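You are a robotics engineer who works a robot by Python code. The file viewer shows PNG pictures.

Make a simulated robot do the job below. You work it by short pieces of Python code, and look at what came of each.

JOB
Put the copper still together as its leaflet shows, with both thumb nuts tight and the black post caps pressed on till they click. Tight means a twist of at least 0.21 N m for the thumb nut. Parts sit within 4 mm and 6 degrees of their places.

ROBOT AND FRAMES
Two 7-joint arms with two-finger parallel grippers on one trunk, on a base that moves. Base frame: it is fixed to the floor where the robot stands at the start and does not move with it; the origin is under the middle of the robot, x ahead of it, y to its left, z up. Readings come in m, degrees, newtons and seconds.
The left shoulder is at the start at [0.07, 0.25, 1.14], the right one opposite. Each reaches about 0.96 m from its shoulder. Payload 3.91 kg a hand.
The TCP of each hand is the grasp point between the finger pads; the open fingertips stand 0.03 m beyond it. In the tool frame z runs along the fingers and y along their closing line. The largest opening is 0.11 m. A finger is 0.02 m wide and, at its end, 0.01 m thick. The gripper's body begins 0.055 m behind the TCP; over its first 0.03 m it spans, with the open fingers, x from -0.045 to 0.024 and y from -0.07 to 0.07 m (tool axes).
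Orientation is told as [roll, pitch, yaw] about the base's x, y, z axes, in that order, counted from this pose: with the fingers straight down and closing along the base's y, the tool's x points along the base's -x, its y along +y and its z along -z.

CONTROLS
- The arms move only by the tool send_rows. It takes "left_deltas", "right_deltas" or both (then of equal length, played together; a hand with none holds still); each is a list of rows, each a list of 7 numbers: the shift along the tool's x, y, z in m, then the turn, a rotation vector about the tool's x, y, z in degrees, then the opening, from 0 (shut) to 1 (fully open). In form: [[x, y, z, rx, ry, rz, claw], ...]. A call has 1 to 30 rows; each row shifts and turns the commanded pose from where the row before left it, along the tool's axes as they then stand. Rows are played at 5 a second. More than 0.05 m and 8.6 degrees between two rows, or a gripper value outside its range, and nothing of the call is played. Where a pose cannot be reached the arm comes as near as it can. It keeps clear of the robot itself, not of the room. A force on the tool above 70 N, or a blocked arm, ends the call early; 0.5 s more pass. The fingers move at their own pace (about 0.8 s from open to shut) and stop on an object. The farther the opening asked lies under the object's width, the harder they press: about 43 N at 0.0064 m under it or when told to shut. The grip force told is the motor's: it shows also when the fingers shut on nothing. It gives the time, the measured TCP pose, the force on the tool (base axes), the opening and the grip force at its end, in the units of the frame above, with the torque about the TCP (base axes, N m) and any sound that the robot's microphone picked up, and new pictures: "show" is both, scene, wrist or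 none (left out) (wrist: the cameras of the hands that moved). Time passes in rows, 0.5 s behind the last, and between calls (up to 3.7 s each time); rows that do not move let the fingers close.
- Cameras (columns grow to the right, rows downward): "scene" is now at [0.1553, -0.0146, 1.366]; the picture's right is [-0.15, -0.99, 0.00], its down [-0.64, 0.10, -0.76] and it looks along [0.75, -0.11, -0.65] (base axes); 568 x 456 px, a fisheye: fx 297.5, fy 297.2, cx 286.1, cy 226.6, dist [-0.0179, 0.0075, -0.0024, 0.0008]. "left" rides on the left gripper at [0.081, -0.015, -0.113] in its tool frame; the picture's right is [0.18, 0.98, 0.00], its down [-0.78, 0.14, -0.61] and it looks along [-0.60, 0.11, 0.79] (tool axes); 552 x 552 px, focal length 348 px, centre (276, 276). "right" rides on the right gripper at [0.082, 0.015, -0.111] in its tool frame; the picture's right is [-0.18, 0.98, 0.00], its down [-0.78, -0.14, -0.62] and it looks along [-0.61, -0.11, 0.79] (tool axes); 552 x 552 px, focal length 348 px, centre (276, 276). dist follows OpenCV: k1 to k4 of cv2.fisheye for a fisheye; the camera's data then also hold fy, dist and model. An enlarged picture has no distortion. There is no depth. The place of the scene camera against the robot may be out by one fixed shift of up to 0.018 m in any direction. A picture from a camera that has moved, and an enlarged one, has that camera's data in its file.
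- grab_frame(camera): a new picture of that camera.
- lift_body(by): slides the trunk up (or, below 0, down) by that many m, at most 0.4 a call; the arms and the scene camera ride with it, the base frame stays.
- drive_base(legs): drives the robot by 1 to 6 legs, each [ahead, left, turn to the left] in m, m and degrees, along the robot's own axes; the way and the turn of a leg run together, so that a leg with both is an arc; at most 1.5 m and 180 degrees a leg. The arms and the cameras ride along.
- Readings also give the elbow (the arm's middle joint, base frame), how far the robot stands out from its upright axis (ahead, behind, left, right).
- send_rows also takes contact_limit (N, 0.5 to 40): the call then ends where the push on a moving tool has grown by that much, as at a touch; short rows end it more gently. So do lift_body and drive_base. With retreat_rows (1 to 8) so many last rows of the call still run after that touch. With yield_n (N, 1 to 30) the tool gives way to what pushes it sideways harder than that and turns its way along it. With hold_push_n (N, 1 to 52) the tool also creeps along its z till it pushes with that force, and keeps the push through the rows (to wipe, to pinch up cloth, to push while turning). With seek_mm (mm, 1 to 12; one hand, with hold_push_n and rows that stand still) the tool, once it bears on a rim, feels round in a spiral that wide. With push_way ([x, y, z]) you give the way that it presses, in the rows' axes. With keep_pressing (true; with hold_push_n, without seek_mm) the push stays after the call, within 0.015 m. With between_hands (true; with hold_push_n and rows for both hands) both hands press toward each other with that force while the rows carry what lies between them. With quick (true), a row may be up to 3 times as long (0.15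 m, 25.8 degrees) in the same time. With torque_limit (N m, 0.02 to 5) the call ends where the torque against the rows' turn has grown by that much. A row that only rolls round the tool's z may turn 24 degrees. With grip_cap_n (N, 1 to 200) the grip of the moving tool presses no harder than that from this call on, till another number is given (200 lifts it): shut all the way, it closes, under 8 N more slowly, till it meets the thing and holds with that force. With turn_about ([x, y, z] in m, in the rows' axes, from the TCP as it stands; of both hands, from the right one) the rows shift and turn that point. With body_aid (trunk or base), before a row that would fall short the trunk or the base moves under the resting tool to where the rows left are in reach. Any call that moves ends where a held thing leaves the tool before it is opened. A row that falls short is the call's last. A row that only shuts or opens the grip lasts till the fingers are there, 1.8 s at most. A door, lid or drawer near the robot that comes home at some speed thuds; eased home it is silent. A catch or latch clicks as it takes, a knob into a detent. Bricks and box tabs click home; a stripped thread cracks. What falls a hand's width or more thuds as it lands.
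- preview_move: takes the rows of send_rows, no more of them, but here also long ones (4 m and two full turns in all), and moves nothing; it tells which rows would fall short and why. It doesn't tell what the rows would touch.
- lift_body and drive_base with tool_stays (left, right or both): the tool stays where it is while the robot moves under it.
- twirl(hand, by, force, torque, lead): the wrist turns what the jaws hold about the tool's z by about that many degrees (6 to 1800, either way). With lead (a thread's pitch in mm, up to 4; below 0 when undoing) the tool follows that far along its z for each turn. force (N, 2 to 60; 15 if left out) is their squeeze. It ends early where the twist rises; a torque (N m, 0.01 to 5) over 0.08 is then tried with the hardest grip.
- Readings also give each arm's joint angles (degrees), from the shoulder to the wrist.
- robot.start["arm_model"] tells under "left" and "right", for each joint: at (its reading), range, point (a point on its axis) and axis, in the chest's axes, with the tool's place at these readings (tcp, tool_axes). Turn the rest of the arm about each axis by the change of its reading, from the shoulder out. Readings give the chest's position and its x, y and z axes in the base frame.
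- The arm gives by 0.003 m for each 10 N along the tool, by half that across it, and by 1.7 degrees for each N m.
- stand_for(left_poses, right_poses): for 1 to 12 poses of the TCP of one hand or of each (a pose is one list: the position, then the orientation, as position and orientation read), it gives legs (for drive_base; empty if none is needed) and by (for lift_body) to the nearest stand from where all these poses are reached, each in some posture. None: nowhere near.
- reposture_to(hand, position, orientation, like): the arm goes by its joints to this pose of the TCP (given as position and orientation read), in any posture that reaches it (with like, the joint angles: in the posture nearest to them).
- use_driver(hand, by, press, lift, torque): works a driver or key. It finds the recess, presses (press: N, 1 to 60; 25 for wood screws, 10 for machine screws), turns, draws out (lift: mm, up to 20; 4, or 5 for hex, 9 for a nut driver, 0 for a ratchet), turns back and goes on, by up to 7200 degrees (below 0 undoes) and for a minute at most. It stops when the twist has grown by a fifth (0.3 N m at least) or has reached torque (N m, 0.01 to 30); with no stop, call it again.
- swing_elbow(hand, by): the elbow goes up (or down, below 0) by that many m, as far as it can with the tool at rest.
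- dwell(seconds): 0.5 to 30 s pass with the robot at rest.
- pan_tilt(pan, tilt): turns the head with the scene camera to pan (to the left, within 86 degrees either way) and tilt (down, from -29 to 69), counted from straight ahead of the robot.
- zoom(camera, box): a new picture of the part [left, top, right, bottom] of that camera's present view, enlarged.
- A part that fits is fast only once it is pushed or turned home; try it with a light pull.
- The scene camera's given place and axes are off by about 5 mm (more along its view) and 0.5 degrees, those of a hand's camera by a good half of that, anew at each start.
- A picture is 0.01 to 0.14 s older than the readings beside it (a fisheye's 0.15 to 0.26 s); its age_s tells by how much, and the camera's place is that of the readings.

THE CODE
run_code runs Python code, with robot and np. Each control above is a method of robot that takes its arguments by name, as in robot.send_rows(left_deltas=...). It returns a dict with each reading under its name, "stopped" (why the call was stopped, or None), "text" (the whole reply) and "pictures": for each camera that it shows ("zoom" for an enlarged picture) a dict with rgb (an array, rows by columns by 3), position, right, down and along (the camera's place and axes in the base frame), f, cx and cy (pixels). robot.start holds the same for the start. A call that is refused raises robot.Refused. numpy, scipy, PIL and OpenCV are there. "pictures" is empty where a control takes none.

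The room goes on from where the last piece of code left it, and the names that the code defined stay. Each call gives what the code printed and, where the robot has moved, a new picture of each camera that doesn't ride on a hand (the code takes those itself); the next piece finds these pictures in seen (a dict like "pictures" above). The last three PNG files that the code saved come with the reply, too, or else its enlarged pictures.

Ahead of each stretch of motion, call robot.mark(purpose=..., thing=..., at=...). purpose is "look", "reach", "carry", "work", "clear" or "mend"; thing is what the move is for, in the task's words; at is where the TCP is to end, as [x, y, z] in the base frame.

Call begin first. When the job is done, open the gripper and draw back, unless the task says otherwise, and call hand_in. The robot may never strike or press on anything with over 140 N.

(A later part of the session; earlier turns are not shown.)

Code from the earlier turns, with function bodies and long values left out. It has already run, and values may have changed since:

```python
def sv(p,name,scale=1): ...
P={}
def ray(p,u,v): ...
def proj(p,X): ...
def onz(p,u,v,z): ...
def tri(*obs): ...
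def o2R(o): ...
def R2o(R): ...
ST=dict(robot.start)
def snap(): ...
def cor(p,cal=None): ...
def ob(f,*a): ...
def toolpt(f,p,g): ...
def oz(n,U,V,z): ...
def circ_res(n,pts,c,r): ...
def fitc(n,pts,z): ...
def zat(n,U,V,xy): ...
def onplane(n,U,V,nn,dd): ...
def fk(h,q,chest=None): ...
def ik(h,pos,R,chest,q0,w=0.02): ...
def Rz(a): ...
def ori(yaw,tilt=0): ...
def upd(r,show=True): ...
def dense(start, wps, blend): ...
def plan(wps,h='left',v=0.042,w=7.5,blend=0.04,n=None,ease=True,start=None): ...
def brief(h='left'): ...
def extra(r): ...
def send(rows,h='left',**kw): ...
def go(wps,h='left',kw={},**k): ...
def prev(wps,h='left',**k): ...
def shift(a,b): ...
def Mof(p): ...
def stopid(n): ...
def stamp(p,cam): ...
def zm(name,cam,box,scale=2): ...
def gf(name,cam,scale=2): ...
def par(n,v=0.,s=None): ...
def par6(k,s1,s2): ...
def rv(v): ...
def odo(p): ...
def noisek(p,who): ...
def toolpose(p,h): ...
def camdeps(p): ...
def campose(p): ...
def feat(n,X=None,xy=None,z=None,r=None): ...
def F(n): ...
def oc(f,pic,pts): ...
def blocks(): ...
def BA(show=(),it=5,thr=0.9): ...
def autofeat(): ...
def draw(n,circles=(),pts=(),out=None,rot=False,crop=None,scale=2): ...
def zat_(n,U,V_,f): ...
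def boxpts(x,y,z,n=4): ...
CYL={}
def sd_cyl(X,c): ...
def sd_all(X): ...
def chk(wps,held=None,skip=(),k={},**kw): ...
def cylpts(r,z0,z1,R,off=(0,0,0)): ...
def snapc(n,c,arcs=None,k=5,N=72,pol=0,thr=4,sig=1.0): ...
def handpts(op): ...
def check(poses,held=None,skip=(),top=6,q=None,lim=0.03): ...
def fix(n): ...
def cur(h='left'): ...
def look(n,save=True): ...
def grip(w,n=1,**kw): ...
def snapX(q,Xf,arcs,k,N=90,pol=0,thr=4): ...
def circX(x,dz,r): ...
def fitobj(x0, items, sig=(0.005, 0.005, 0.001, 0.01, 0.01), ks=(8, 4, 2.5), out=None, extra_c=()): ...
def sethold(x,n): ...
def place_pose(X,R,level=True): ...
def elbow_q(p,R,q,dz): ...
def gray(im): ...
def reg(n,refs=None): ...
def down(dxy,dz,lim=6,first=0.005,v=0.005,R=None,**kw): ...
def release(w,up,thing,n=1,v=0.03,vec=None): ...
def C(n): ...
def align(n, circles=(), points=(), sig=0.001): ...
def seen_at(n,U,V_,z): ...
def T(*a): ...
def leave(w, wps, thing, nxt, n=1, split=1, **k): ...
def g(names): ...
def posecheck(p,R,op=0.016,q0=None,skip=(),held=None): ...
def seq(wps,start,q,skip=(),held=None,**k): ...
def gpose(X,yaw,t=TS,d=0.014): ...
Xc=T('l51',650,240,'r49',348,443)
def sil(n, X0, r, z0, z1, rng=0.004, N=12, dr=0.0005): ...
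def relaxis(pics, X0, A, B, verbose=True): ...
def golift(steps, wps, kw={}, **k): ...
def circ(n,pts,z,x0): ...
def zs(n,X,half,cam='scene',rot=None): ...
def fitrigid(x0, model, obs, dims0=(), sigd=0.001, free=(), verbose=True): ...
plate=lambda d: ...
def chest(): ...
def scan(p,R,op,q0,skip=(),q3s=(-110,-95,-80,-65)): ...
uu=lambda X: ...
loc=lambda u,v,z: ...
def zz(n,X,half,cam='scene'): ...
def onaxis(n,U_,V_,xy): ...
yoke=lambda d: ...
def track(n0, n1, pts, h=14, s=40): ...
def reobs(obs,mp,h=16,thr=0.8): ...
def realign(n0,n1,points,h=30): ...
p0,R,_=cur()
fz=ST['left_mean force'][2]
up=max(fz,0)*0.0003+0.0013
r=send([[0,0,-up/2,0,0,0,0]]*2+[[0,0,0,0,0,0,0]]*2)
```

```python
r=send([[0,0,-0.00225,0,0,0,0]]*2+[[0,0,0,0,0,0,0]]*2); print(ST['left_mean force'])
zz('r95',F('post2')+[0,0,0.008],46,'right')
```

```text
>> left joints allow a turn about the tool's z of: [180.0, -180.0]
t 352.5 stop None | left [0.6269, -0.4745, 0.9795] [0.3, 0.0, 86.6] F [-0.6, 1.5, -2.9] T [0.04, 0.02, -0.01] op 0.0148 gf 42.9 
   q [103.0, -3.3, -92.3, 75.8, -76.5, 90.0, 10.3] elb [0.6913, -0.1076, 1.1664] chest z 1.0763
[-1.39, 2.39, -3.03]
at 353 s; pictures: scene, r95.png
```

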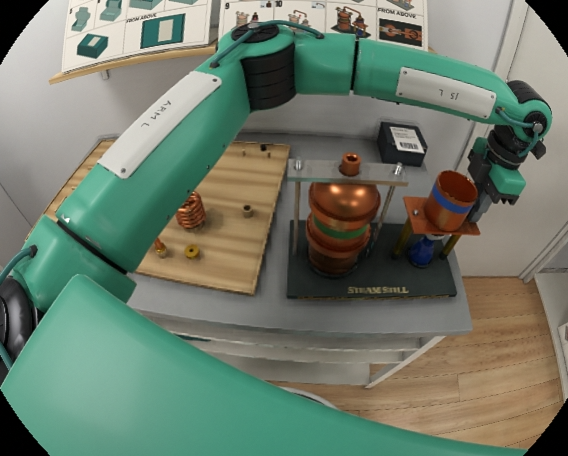

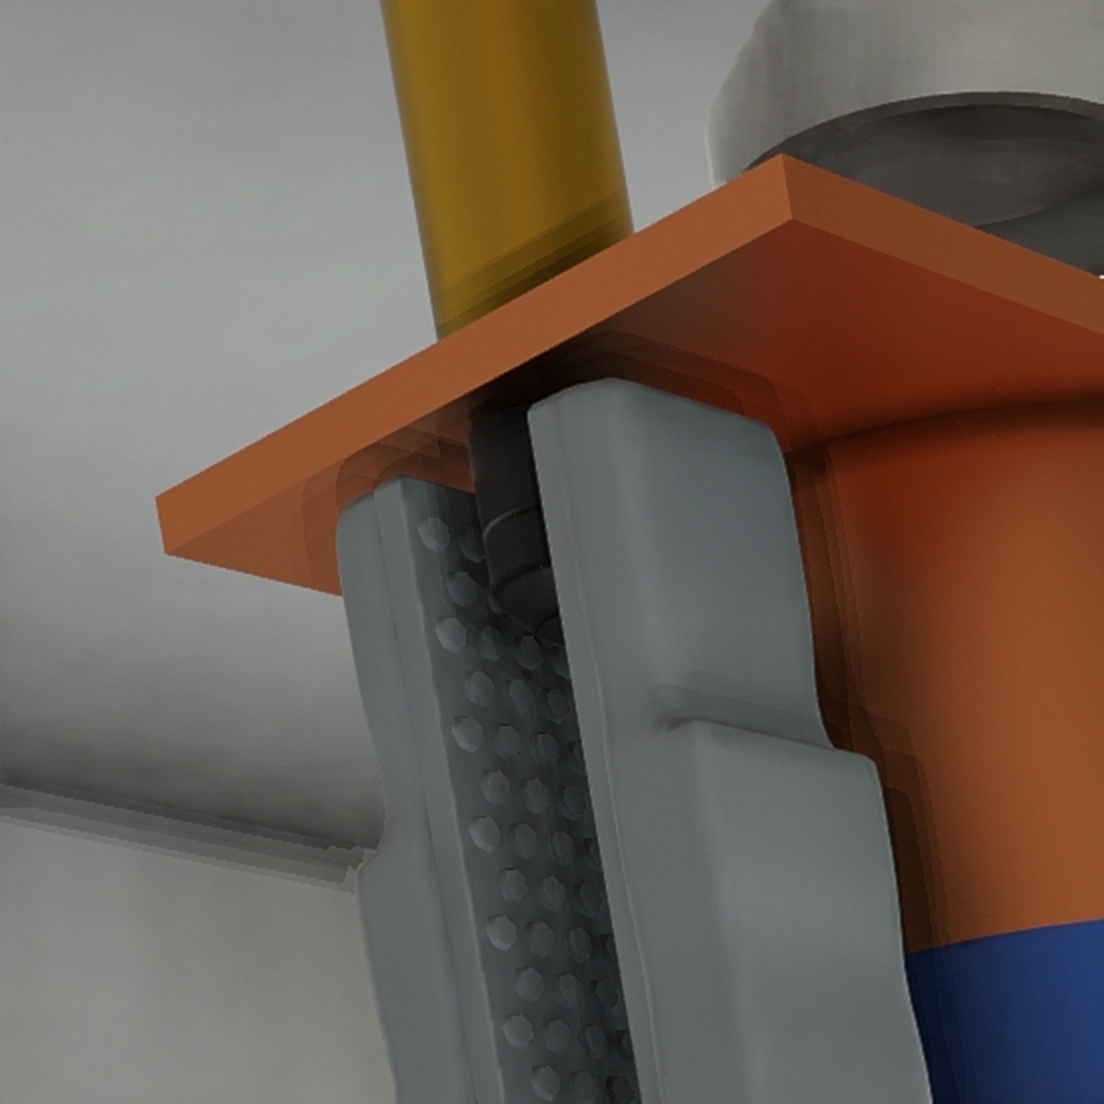

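```python
import inspect
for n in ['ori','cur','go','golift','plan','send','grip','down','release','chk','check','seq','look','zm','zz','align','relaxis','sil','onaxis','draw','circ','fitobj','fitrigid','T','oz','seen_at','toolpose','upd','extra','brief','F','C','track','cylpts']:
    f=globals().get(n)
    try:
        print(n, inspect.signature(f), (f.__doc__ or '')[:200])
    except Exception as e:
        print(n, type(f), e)
print(ST)
print(CYL)
print(cur())
```

```text
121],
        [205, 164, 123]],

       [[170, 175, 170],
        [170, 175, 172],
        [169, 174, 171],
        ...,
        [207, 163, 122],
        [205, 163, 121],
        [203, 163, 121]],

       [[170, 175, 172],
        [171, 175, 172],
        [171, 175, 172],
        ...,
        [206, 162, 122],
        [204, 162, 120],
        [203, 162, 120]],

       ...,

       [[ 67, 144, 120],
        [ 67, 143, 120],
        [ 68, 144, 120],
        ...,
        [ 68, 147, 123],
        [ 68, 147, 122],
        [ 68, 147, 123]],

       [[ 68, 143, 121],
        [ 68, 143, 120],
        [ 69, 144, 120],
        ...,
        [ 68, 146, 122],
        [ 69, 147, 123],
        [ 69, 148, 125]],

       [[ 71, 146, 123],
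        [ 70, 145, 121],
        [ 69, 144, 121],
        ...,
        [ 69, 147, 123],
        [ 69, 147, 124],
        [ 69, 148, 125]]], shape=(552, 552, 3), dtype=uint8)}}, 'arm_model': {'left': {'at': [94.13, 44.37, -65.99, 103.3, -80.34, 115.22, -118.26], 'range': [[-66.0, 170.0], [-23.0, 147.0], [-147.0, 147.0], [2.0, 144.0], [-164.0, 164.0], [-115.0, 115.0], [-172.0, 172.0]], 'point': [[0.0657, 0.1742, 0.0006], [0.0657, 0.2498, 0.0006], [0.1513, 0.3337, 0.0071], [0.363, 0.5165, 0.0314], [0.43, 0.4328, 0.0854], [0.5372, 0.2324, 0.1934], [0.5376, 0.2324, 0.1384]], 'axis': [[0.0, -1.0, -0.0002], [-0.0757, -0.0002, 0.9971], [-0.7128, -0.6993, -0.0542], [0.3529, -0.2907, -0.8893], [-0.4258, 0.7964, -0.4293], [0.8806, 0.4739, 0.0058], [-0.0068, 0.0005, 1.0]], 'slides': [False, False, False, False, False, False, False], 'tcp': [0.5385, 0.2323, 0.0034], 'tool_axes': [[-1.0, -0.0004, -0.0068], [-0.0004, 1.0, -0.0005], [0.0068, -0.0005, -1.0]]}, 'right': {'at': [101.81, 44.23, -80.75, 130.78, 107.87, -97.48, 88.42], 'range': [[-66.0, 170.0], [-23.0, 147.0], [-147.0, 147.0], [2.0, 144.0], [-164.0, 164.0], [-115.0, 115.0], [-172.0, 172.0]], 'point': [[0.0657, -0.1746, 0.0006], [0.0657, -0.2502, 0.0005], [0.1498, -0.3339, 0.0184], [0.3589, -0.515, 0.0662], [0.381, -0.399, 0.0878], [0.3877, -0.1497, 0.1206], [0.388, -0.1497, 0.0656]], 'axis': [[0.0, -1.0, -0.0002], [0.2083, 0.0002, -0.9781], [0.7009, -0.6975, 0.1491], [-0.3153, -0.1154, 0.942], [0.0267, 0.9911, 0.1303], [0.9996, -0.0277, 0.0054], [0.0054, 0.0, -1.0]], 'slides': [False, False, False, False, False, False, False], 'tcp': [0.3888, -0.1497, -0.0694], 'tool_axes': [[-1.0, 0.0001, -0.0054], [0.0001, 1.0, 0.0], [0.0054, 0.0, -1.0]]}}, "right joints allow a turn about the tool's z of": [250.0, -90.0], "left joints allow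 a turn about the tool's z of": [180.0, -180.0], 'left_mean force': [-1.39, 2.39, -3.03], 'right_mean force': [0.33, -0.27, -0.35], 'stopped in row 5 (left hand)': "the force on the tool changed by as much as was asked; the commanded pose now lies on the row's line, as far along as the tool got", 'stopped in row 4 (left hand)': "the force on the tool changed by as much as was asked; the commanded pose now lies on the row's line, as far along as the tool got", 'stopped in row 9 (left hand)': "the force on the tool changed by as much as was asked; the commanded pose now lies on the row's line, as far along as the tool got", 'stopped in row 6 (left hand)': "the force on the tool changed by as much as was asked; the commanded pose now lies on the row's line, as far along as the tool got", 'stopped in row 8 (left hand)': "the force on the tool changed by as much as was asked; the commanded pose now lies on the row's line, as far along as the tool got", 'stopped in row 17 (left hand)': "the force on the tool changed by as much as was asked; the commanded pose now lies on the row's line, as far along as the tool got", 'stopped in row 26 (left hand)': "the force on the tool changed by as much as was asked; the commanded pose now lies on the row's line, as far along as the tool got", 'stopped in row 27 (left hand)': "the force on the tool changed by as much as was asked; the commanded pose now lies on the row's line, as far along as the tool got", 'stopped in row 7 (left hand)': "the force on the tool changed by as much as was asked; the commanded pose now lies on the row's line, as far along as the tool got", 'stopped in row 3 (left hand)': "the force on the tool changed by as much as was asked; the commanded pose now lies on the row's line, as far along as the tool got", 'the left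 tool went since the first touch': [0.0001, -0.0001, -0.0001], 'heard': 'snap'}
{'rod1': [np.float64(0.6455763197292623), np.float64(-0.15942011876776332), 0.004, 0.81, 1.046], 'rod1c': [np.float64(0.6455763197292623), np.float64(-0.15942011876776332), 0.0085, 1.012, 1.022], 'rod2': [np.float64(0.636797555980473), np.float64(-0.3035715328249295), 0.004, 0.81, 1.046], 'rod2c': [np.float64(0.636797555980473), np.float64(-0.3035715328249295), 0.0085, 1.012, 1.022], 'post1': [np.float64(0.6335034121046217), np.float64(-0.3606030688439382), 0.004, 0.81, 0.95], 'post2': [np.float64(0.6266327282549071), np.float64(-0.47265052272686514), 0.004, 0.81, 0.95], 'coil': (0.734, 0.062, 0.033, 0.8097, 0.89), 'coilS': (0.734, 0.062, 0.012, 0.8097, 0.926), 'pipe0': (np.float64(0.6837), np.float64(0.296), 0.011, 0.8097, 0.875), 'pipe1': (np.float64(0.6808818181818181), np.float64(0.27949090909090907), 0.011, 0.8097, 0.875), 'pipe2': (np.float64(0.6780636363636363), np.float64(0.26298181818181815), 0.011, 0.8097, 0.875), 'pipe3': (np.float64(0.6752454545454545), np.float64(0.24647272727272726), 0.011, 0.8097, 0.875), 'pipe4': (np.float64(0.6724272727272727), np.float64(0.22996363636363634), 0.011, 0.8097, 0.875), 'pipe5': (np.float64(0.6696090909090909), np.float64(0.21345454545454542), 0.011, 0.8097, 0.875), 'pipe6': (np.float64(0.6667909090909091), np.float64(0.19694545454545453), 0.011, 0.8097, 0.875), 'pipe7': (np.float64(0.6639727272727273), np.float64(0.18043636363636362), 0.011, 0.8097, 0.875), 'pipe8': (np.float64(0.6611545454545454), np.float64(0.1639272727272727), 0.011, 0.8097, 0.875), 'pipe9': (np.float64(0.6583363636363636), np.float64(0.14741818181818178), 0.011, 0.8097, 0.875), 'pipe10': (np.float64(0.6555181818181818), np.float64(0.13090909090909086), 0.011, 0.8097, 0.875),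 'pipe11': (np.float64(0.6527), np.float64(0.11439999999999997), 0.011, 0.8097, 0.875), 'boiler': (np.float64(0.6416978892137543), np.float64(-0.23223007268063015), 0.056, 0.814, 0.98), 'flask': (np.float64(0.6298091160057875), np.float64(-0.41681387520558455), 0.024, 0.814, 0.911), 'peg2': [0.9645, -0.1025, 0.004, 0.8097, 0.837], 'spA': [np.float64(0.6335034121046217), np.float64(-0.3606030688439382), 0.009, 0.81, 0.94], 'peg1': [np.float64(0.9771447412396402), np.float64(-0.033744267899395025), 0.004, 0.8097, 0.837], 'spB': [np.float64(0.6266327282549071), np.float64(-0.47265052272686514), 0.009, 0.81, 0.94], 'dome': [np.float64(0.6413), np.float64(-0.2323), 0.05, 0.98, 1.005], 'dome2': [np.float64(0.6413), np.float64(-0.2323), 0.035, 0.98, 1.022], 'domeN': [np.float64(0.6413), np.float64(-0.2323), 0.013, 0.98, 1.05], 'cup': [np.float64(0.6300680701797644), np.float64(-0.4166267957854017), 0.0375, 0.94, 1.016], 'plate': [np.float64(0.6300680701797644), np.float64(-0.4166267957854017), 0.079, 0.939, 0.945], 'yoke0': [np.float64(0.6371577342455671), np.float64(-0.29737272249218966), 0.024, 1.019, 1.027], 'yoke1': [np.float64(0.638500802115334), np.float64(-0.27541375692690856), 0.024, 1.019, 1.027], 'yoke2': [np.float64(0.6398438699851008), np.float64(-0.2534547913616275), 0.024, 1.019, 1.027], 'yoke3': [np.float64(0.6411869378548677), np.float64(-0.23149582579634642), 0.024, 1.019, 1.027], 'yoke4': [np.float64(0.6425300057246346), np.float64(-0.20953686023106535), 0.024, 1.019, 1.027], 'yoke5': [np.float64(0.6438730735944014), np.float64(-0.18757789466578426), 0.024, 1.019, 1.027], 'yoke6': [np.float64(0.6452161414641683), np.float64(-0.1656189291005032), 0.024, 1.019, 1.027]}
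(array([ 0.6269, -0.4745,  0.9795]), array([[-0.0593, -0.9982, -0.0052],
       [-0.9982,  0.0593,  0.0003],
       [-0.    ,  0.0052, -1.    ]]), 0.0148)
at 353 s; pictures: none, as the robot has not moved
```

```python
look('s200')
```

```text
  est [ 0.6273 -0.4748  0.9782] [ 0.25  0.04 86.54] reading-est mm [-0.4  0.3  1.3]
at 353 s; pictures: s200.png
```

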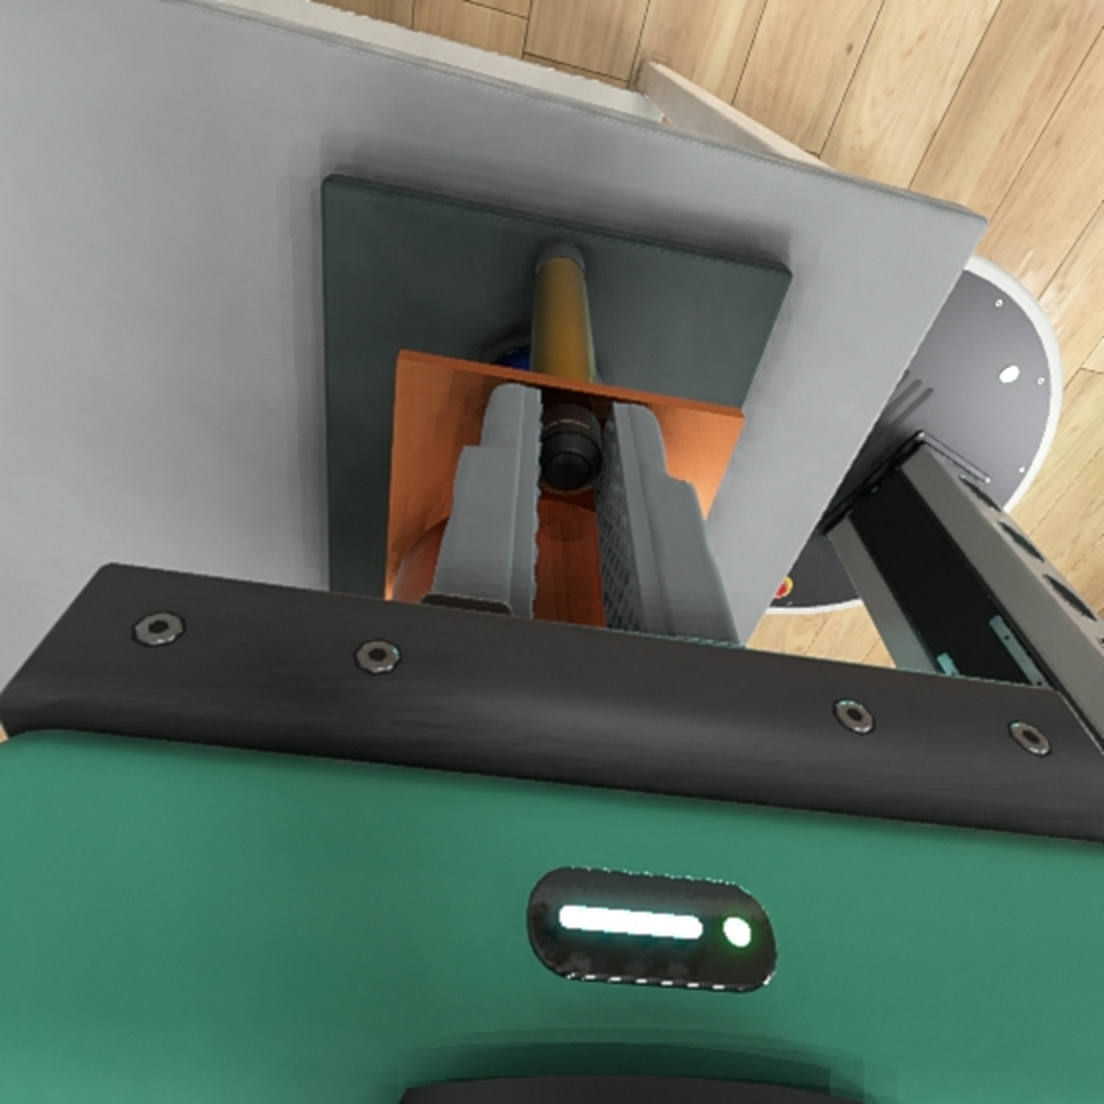

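```python
p=robot.grab_frame(camera='scene')['pictures']['scene']; stamp(p,'scene'); P['s201']=p; sv(p,'s201.png',2)
print(ST['left_joint angles'], ST['chest position'], ST['trunk travel left (down, up)'])
```

```text
[103.0, -3.3, -92.3, 75.8, -76.5, 90.0, 10.3] [0.1931, -0.104, 1.0763] [-0.512, 0.428]
at 353 s; pictures: s201.png
```

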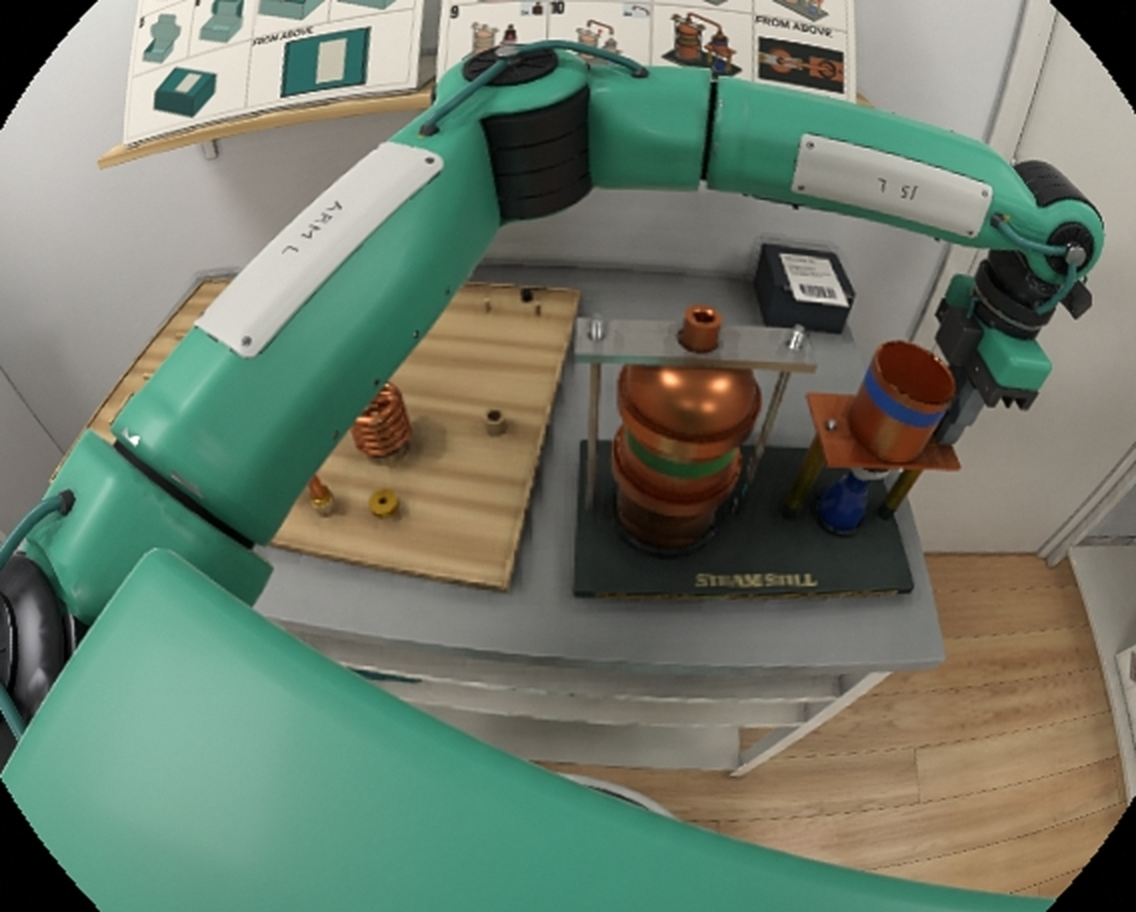

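```python
p,R,_=cur()
print(Xc)
W=[(p+[0,-0.003,0.085],R,0.024),(np.array([0.765,-0.43,1.07]),ori(65),0.026),(np.array([0.80,-0.22,0.96]),ori(15),0.026),(np.array([0.845,-0.10,0.876]),ori(-20),0.026),(np.array([0.975,-0.078,0.873]),ori(-20),0.026)]
rows,poses,qq=seq(W,(p,R,0.024),ST['left_joint angles'],skip=(('finger','post2'),('finger','spB'),('finger','plate')),blend=0.035)
print(robot.preview_move(left_deltas=rows[:30])['text'])
for i,x in enumerate(poses): print(i,x[0].round(3),R2o(x[1]).round(0))
```

```text
[ 1.0001 -0.0876  0.824 ]
  clear: [(('finger', 'peg2'), 5, 20), (('wrist', 'shelf'), 9, 17), (('forearm', 'shelf'), 10, 20), (('finger', 'cup'), 12, 0), (('finger', 'peg1'), 15, 20), (('finger', 'board'), 32, 20)] ik err 0.0 q [  90.   44.  -93.   74.  -89.   88. -146.] elb [0.74 0.21 1.08]
     n 21 min [  90.   -4.  -93.   62.  -89.   88. -146.] max [108.  50. -88. 100. -73.  99.   9.]
every row is in reach
0 [ 0.627 -0.476  0.999] [ 0.  0. 87.]
1 [ 0.629 -0.477  1.041] [ 0.  0. 86.]
2 [ 0.657 -0.467  1.065] [ 0.  0. 82.]
3 [ 0.697 -0.454  1.067] [ 0.  0. 76.]
4 [ 0.736 -0.44   1.068] [ 0.  0. 70.]
5 [ 0.764 -0.417  1.062] [ 0.  0. 62.]
6 [ 0.772 -0.387  1.048] [ 0.  0. 55.]
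7 [ 0.777 -0.356  1.031] [ 0.  0. 47.]
8 [ 0.783 -0.325  1.015] [ 0.  0. 40.]
9 [ 0.788 -0.293  0.998] [ 0.  0. 32.]
10 [ 0.793 -0.262  0.982] [ 0.  0. 25.]
11 [ 0.799 -0.232  0.966] [ 0.  0. 18.]
12 [ 0.806 -0.204  0.948] [ 0.  0. 10.]
13 [ 0.816 -0.178  0.931] [0. 0. 3.]
14 [ 0.825 -0.152  0.913] [ 0.  0. -5.]
15 [ 0.835 -0.127  0.895] [  0.   0. -12.]
16 [ 0.857 -0.102  0.878] [  0.   0. -19.]
17 [ 0.897 -0.091  0.875] [  0.   0. -20.]
18 [ 0.938 -0.084  0.874] [  0.   0. -20.]
19 [ 0.965 -0.08   0.873] [  0.   0. -20.]
20 [ 0.975 -0.078  0.873] [  0.   0. -20.]
at 353 s; pictures: scene
```

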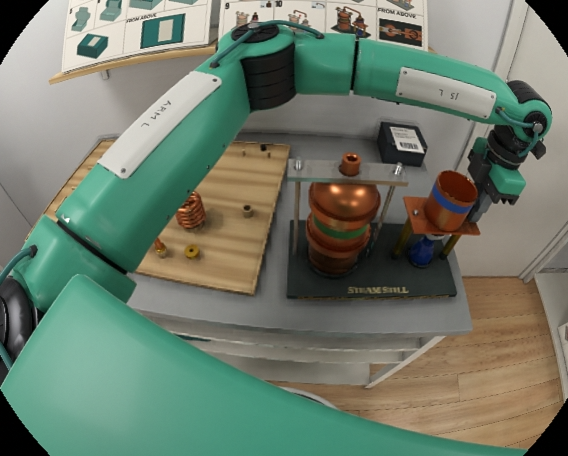

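```python
release(0.026,0.07,'black post cap',vec=[0,-0.003,0.07],v=0.035)
CYL['capB']=[*F('post2')[:2],0.008,0.944,0.96]
robot.mark(purpose='reach',thing='black post cap',at=[1.000,-0.0876,0.84])
W=[(np.array([0.765,-0.43,1.072]),ori(65),0.026),(np.array([0.80,-0.22,0.96]),ori(15),0.026),(np.array([0.845,-0.10,0.877]),ori(-20),0.026),(np.array([0.998,-0.0868,0.8735]),ori(-20),0.026)]
chk(W,k=dict(blend=0.035),skip=(('finger','post2'),('finger','spB'),('finger','plate')))
```

```text
>> left joints allow a turn about the tool's z of: [180.0, -170.0]
t 354.2 stop None | left [0.625, -0.475, 1.0506] [0.3, -0.1, 86.6] F [-0.1, 0.2, -0.4] T [-0.01, -0.01, -0.01] op 0.0259 gf 0.1 
   q [108.0, -4.2, -88.4, 71.8, -72.8, 95.5, 8.6] elb [0.683, -0.1074, 1.1974] chest z 1.0742
  clear: [(('finger', 'peg2'), 6, 17), (('finger', 'cup'), 7, 0), (('wrist', 'shelf'), 8, 16), (('forearm', 'shelf'), 9, 19), (('finger', 'peg1'), 26, 18)] ik err 0.0 q [  90.   41.  -92.   67.  -89.   88. -149.] elb [0.75 0.19 1.08]
   20 rows: every row is in reach
at 354 s; pictures: scene
```

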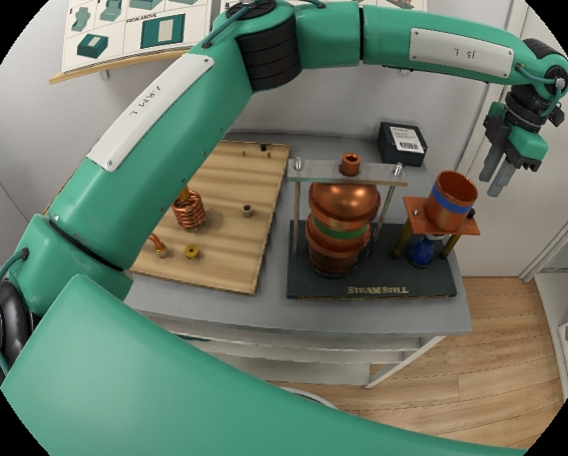

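```python
W=[(np.array([0.66,-0.475,1.072]),ori(82),0.026)]+W
chk(W,k=dict(blend=0.035),skip=(('finger','post2'),('finger','spB'),('finger','plate')))
go(W,blend=0.035)
look('c200')
draw('c200',[np.r_[Xc,0.0079],np.r_[Xc[:2],0.809,0.0079]],[],out='c200d.png')
zz('c201',Xc,50,'left')
```

```text
clear: [(('finger', 'peg2'), 6, 18), (('wrist', 'shelf'), 8, 16), (('forearm', 'shelf'), 9, 19), (('finger', 'cup'), 17, 0), (('finger', 'peg1'), 26, 18)] ik err 0.0 q [  90.   41.  -92.   67.  -89.   88. -149.] elb [0.75 0.19 1.08]
   20 rows: every row is in reach
   >> left joints allow a turn about the tool's z of: [20.0, -320.0]
t 358.7 stop None | left [0.9991, -0.0887, 0.871] [-0.4, -0.1, -20.0] F [-0.3, -0.9, -0.6] T [-0.01, -0.01, -0.02] op 0.0259 gf 0.1 
   q [89.8, 41.3, -91.8, 67.6, -89.2, 87.7, -148.8] elb [0.7503, 0.1919, 1.0771] chest z 1.0767
   err mm [ 1.1 -1.9 -2.5] deg [-0.41  0.04 -0.  ] 20 rows
  est [ 0.9999 -0.0892  0.8692] [ -0.48  -0.09 -20.16] reading-est mm [-0.8  0.5  1.8]
at 359 s; pictures: scene, c200.png, c200d.png, c201.png
```

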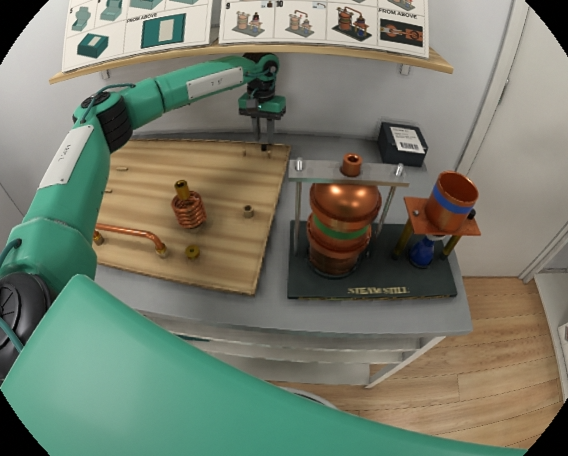

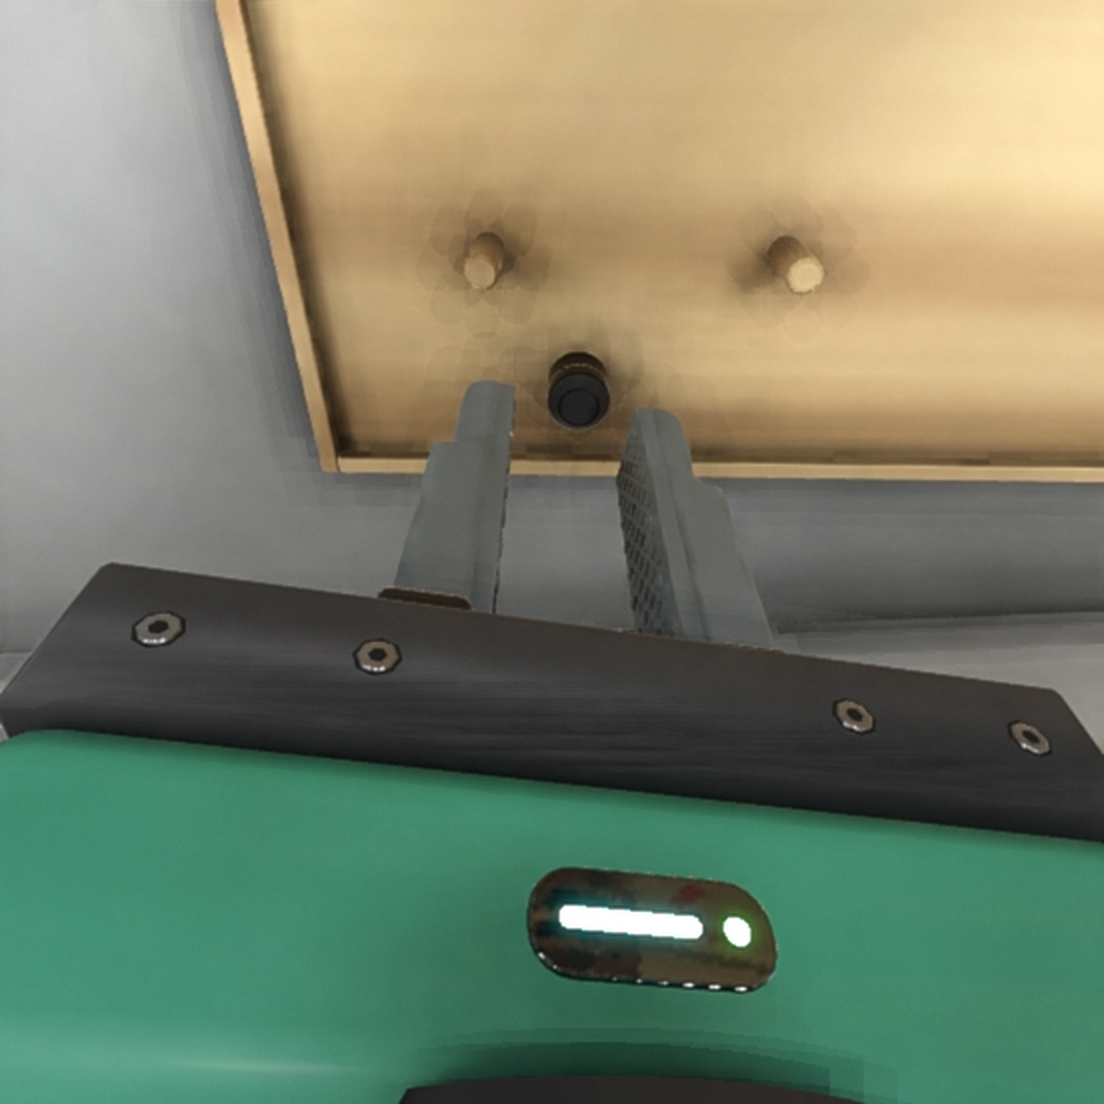

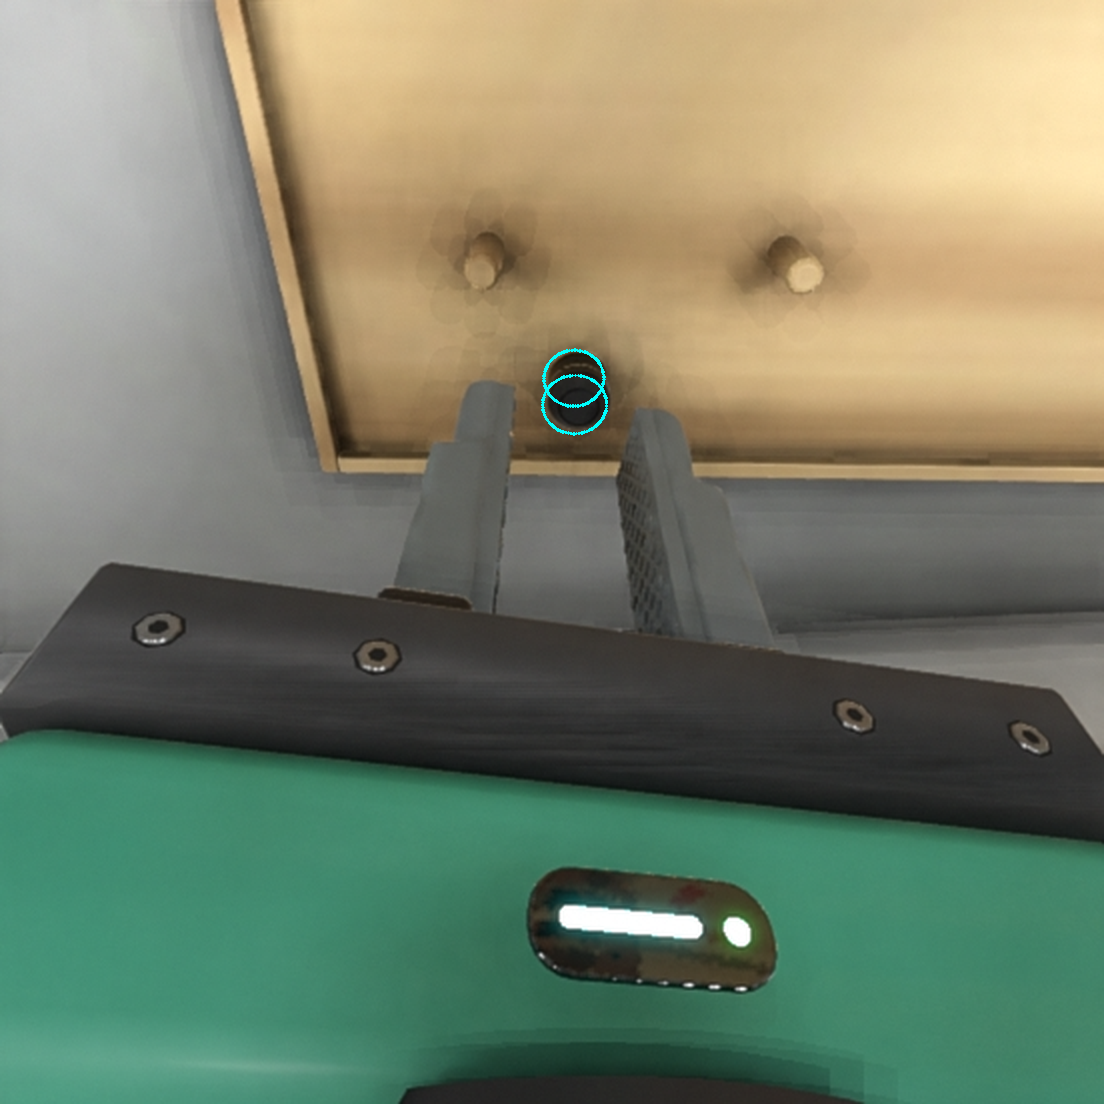

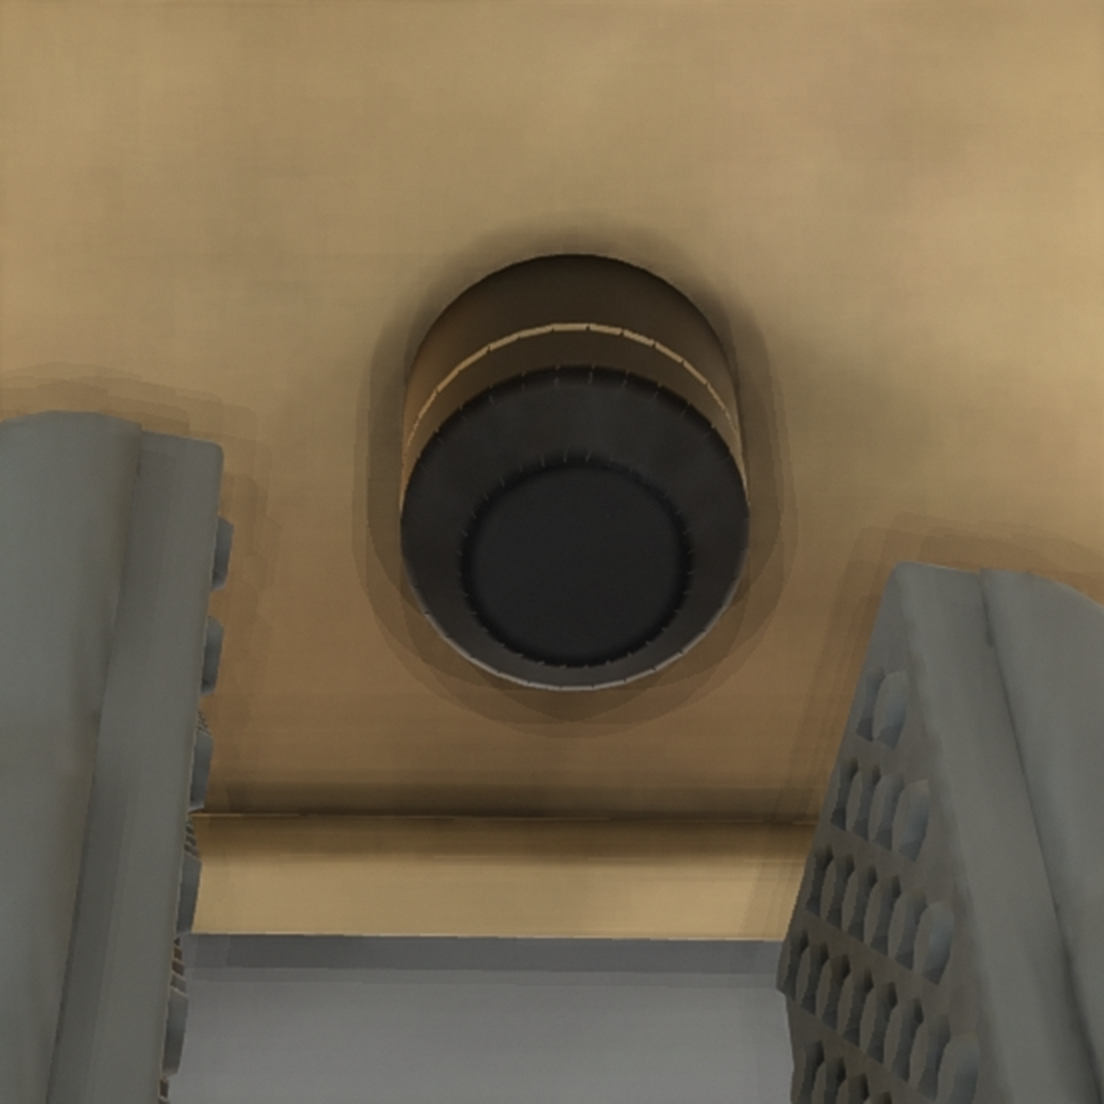

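```python
a=circ('c201',[(575,254),(500,272),(650,272),(440,320),(705,318)],0.809,[1.0,-0.087,0.008])
for z in (0.819,0.820,0.821):
    b=circ('c201',[(575,367),(402,528),(748,528),(575,688),(460,405),(690,405),(460,652),(690,652)],z,[1.0,-0.087,0.008])
c=circ('c201',[(575,463),(466,565),(686,565),(575,664)],0.824,[1.0,-0.087,0.005])
print(toolpose(P['c201'],'left')[0], cur()[0])
t,Re=toolpose(P['c201'],'left'); 
for z in (0.809,0.824): print(z, t+Re[:,2]*(t[2]-z))
```

```text
circ c201 0.809 [ 1.0004 -0.0865  0.0077] [ 0. -0.  0.  0. -0.]
  circ c201 0.819 [ 1.0018 -0.0867  0.0081] [ 0.  -0.1 -0.1 -0.   0.1 -0.   0.   0.2]
  circ c201 0.82 [ 1.0013 -0.0867  0.008 ] [ 0.  -0.1 -0.1 -0.   0.1 -0.   0.   0.2]
  circ c201 0.821 [ 1.0008 -0.0866  0.008 ] [ 0.  -0.1 -0.1 -0.   0.1 -0.   0.   0.2]
  circ c201 0.824 [ 1.0009 -0.0866  0.0049] [ 0. -0. -0.  0.]
[ 0.9999 -0.0892  0.8692] [ 0.9999 -0.0892  0.8692]
0.809 [ 0.9998 -0.0897  0.809 ]
0.824 [ 0.9998 -0.0896  0.824 ]
at 359 s; pictures: none, as the robot has not moved
```

```python
down([0.0007,0.0024],0.0305,lim=6,first=0.012,v=0.005,R=ori(-20))
look('c202',False)
zz('c203',np.r_[1.0006,-0.0866,0.82],50,'left')
```

```text
>> left joints allow a turn about the tool's z of: [20.0, -320.0]
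t 361.1 stop None | left [0.9993, -0.0874, 0.8426] [0.1, 0.1, -20.1] F [-0.4, -1.0, -1.0] T [0.0, 0.0, -0.01] op 0.0259 gf 0.1 
   q [87.6, 41.0, -92.4, 67.1, -90.2, 85.6, -148.9] elb [0.7468, 0.1868, 1.064] chest z 1.0767
   err mm [-1.3 -0.6  3.9] deg [ 0.13  0.06 -0.1 ] 7 rows
  est [ 1.0005 -0.0891  0.8401] [  0.21   0.13 -20.08] reading-est mm [-1.2  1.7  2.5]
at 361 s; pictures: scene, c203.png
```

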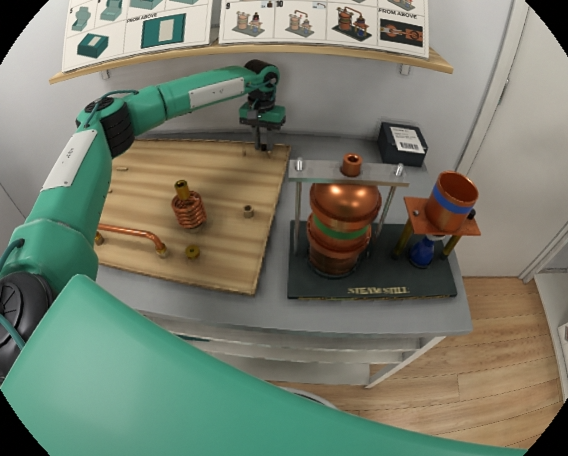

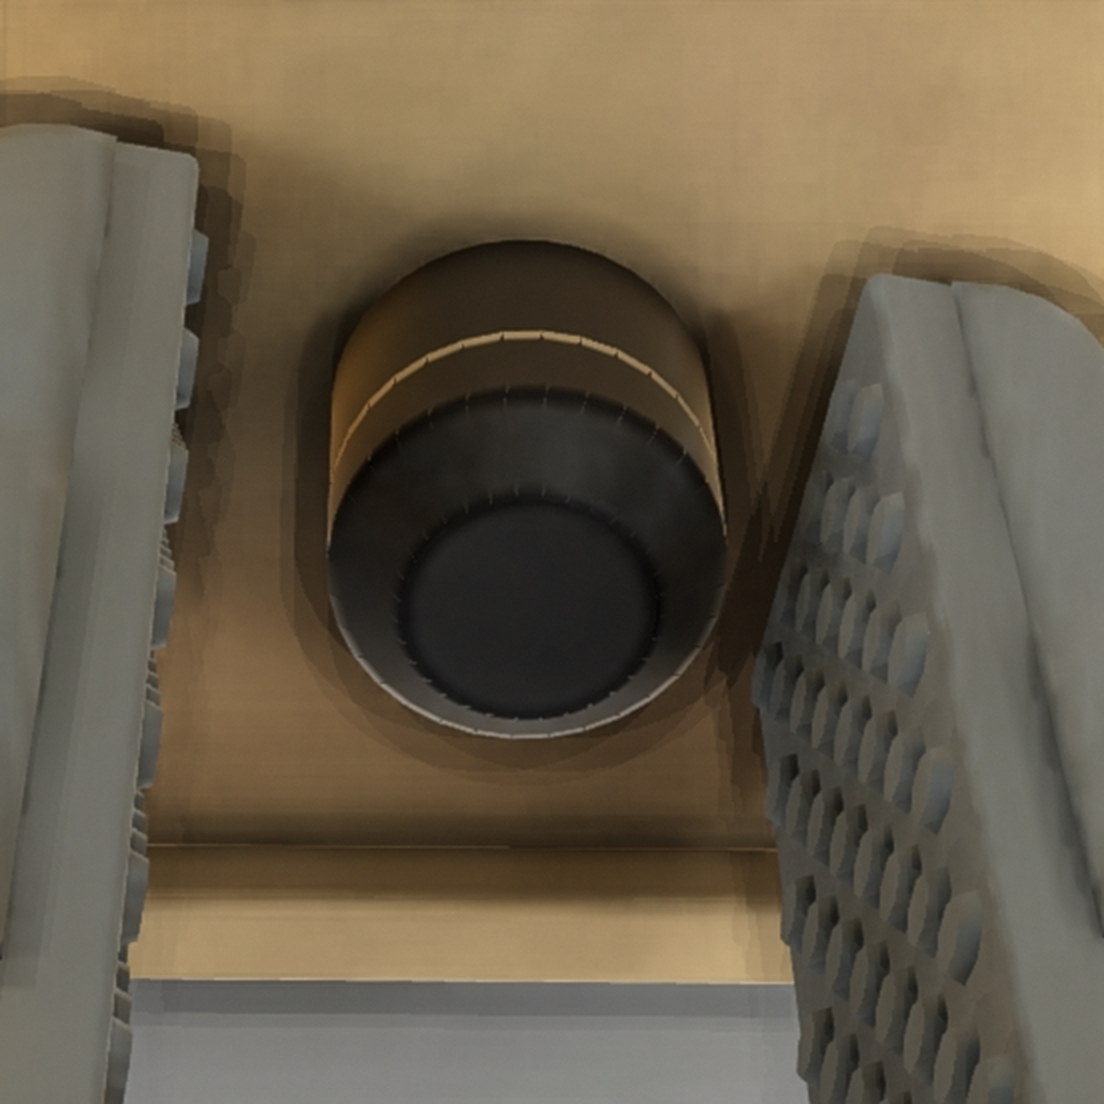

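```python
t,Re=toolpose(P['c203'],'left')
for z in (0.808,0.809,0.810):
    a=circ('c203',[(528,240),(440,262),(615,260),(370,310),(680,308)],z,[1.0,-0.087,0.008]); print(((np.r_[a[:2],z]-t)@Re*1e3).round(1))
for z in (0.820,0.821,0.822):
    b=circ('c203',[(528,388),(329,560),(726,560),(528,738),(400,432),(656,432),(400,698),(656,698)],z,[1.0,-0.087,0.008]); print(((np.r_[b[:2],z]-t)@Re*1e3).round(1))
```

```text
circ c203 0.808 [ 1.0013 -0.0875  0.0082] [ 0.1 -0.1 -0.   0.  -0. ]
[-0.2  1.7 32.1]
  circ c203 0.809 [ 1.0007 -0.0874  0.0082] [ 0.1 -0.1 -0.   0.  -0. ]
[ 0.4  1.5 31.1]
  circ c203 0.81 [ 1.0001 -0.0874  0.0081] [ 0.1 -0.1 -0.   0.  -0. ]
[ 0.9  1.4 30.1]
  circ c203 0.82 [ 1.0013 -0.0877  0.008 ] [ 0.1 -0.1 -0.1  0.   0.  -0.1 -0.1  0.1]
[-0.2  1.6 20.1]
  circ c203 0.821 [ 1.0007 -0.0876  0.0079] [ 0.1 -0.1 -0.1  0.   0.  -0.1 -0.1  0.1]
[ 0.4  1.4 19.1]
  circ c203 0.822 [ 1.0001 -0.0875  0.0078] [ 0.1 -0.1 -0.1  0.   0.  -0.1 -0.1  0.1]
[ 0.9  1.3 18.1]
at 361 s; pictures: none, as the robot has not moved
```

```python
grip(0,1,grip_cap_n=45)
look('c204',False)
zz('c205',np.r_[1.0006,-0.088,0.82],50,'left')
p,R,_=cur()
capH=cylpts(0.0079,-0.031,-0.016,R)
P1=F('post1')[:3]
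for yw in (-93.5,-85,-80):
    W=[(p+[0,0,0.034],R),(np.array([0.845,-0.10,0.879]),ori(-20)),(np.array([0.80,-0.21,0.97]),ori(-35)),(np.array([0.765,-0.33,1.075]),ori(-62)),(np.array([P1[0]+0.002,P1[1],1.075]),ori(yw)),(np.array([P1[0],P1[1],0.978]),ori(yw))]
    print(yw); rows,poses,qq=seq(W,(p,R,0.015),ST['left_joint angles'],skip=('post1','spA','plate','board'),held=capH,blend=0.03)
```

```text
>> left joints allow a turn about the tool's z of: [20.0, -320.0]
t 362.1 stop None | left [0.9985, -0.0872, 0.8423] [0.3, -0.3, -20.0] F [-0.2, -0.9, 0.4] T [-0.01, -0.01, 0.01] op 0.0148 gf 43.5 
   q [87.7, 41.2, -92.5, 67.7, -90.6, 85.3, -148.5] elb [0.7491, 0.1898, 1.0608] chest z 1.0767
  est [ 0.9996 -0.0872  0.8411] [  0.36  -0.35 -20.07] reading-est mm [-1.1 -0.   1.2]
-93.5
  clear: [(('wrist', 'shelf'), 6, 2), (('finger', 'peg2'), 8, 1), (('held', 'peg2'), 8, 1), (('finger', 'cup'), 8, 17), (('forearm', 'shelf'), 8, 1), (('held', 'cup'), 11, 19)] ik err 0.0 q [  97.   12.  -85.   97.  -82.   96. -163.] elb [ 0.74 -0.01  1.13]
     n 20 min [  89.   12.  -92.   67.  -90.   87. -164.] max [ 104.   50.  -80.  100.  -76.  103. -126.]
-85
  clear: [(('wrist', 'shelf'), 6, 2), (('finger', 'cup'), 7, 16), (('finger', 'peg2'), 8, 1), (('held', 'peg2'), 8, 1), (('forearm', 'shelf'), 8, 1), (('held', 'cup'), 11, 18)] ik err 0.0 q [  97.   12.  -85.   97.  -82.   95. -155.] elb [ 0.74 -0.01  1.13]
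     n 19 min [  89.   12.  -92.   67.  -90.   87. -156.] max [ 105.   50.  -81.  100.  -76.  103. -126.]
-80
  clear: [(('finger', 'cup'), 6, 16), (('wrist', 'shelf'), 6, 2), (('finger', 'peg2'), 8, 1), (('held', 'peg2'), 8, 1), (('forearm', 'shelf'), 8, 1), (('held', 'cup'), 11, 18)] ik err 0.0 q [  98.   12.  -85.   97.  -82.   95. -150.] elb [ 0.74 -0.01  1.13]
     n 19 min [  89.   12.  -92.   67.  -90.   87. -152.] max [ 105.   50.  -81.  100.  -75.  103. -126.]
at 362 s; pictures: scene, c205.png
```

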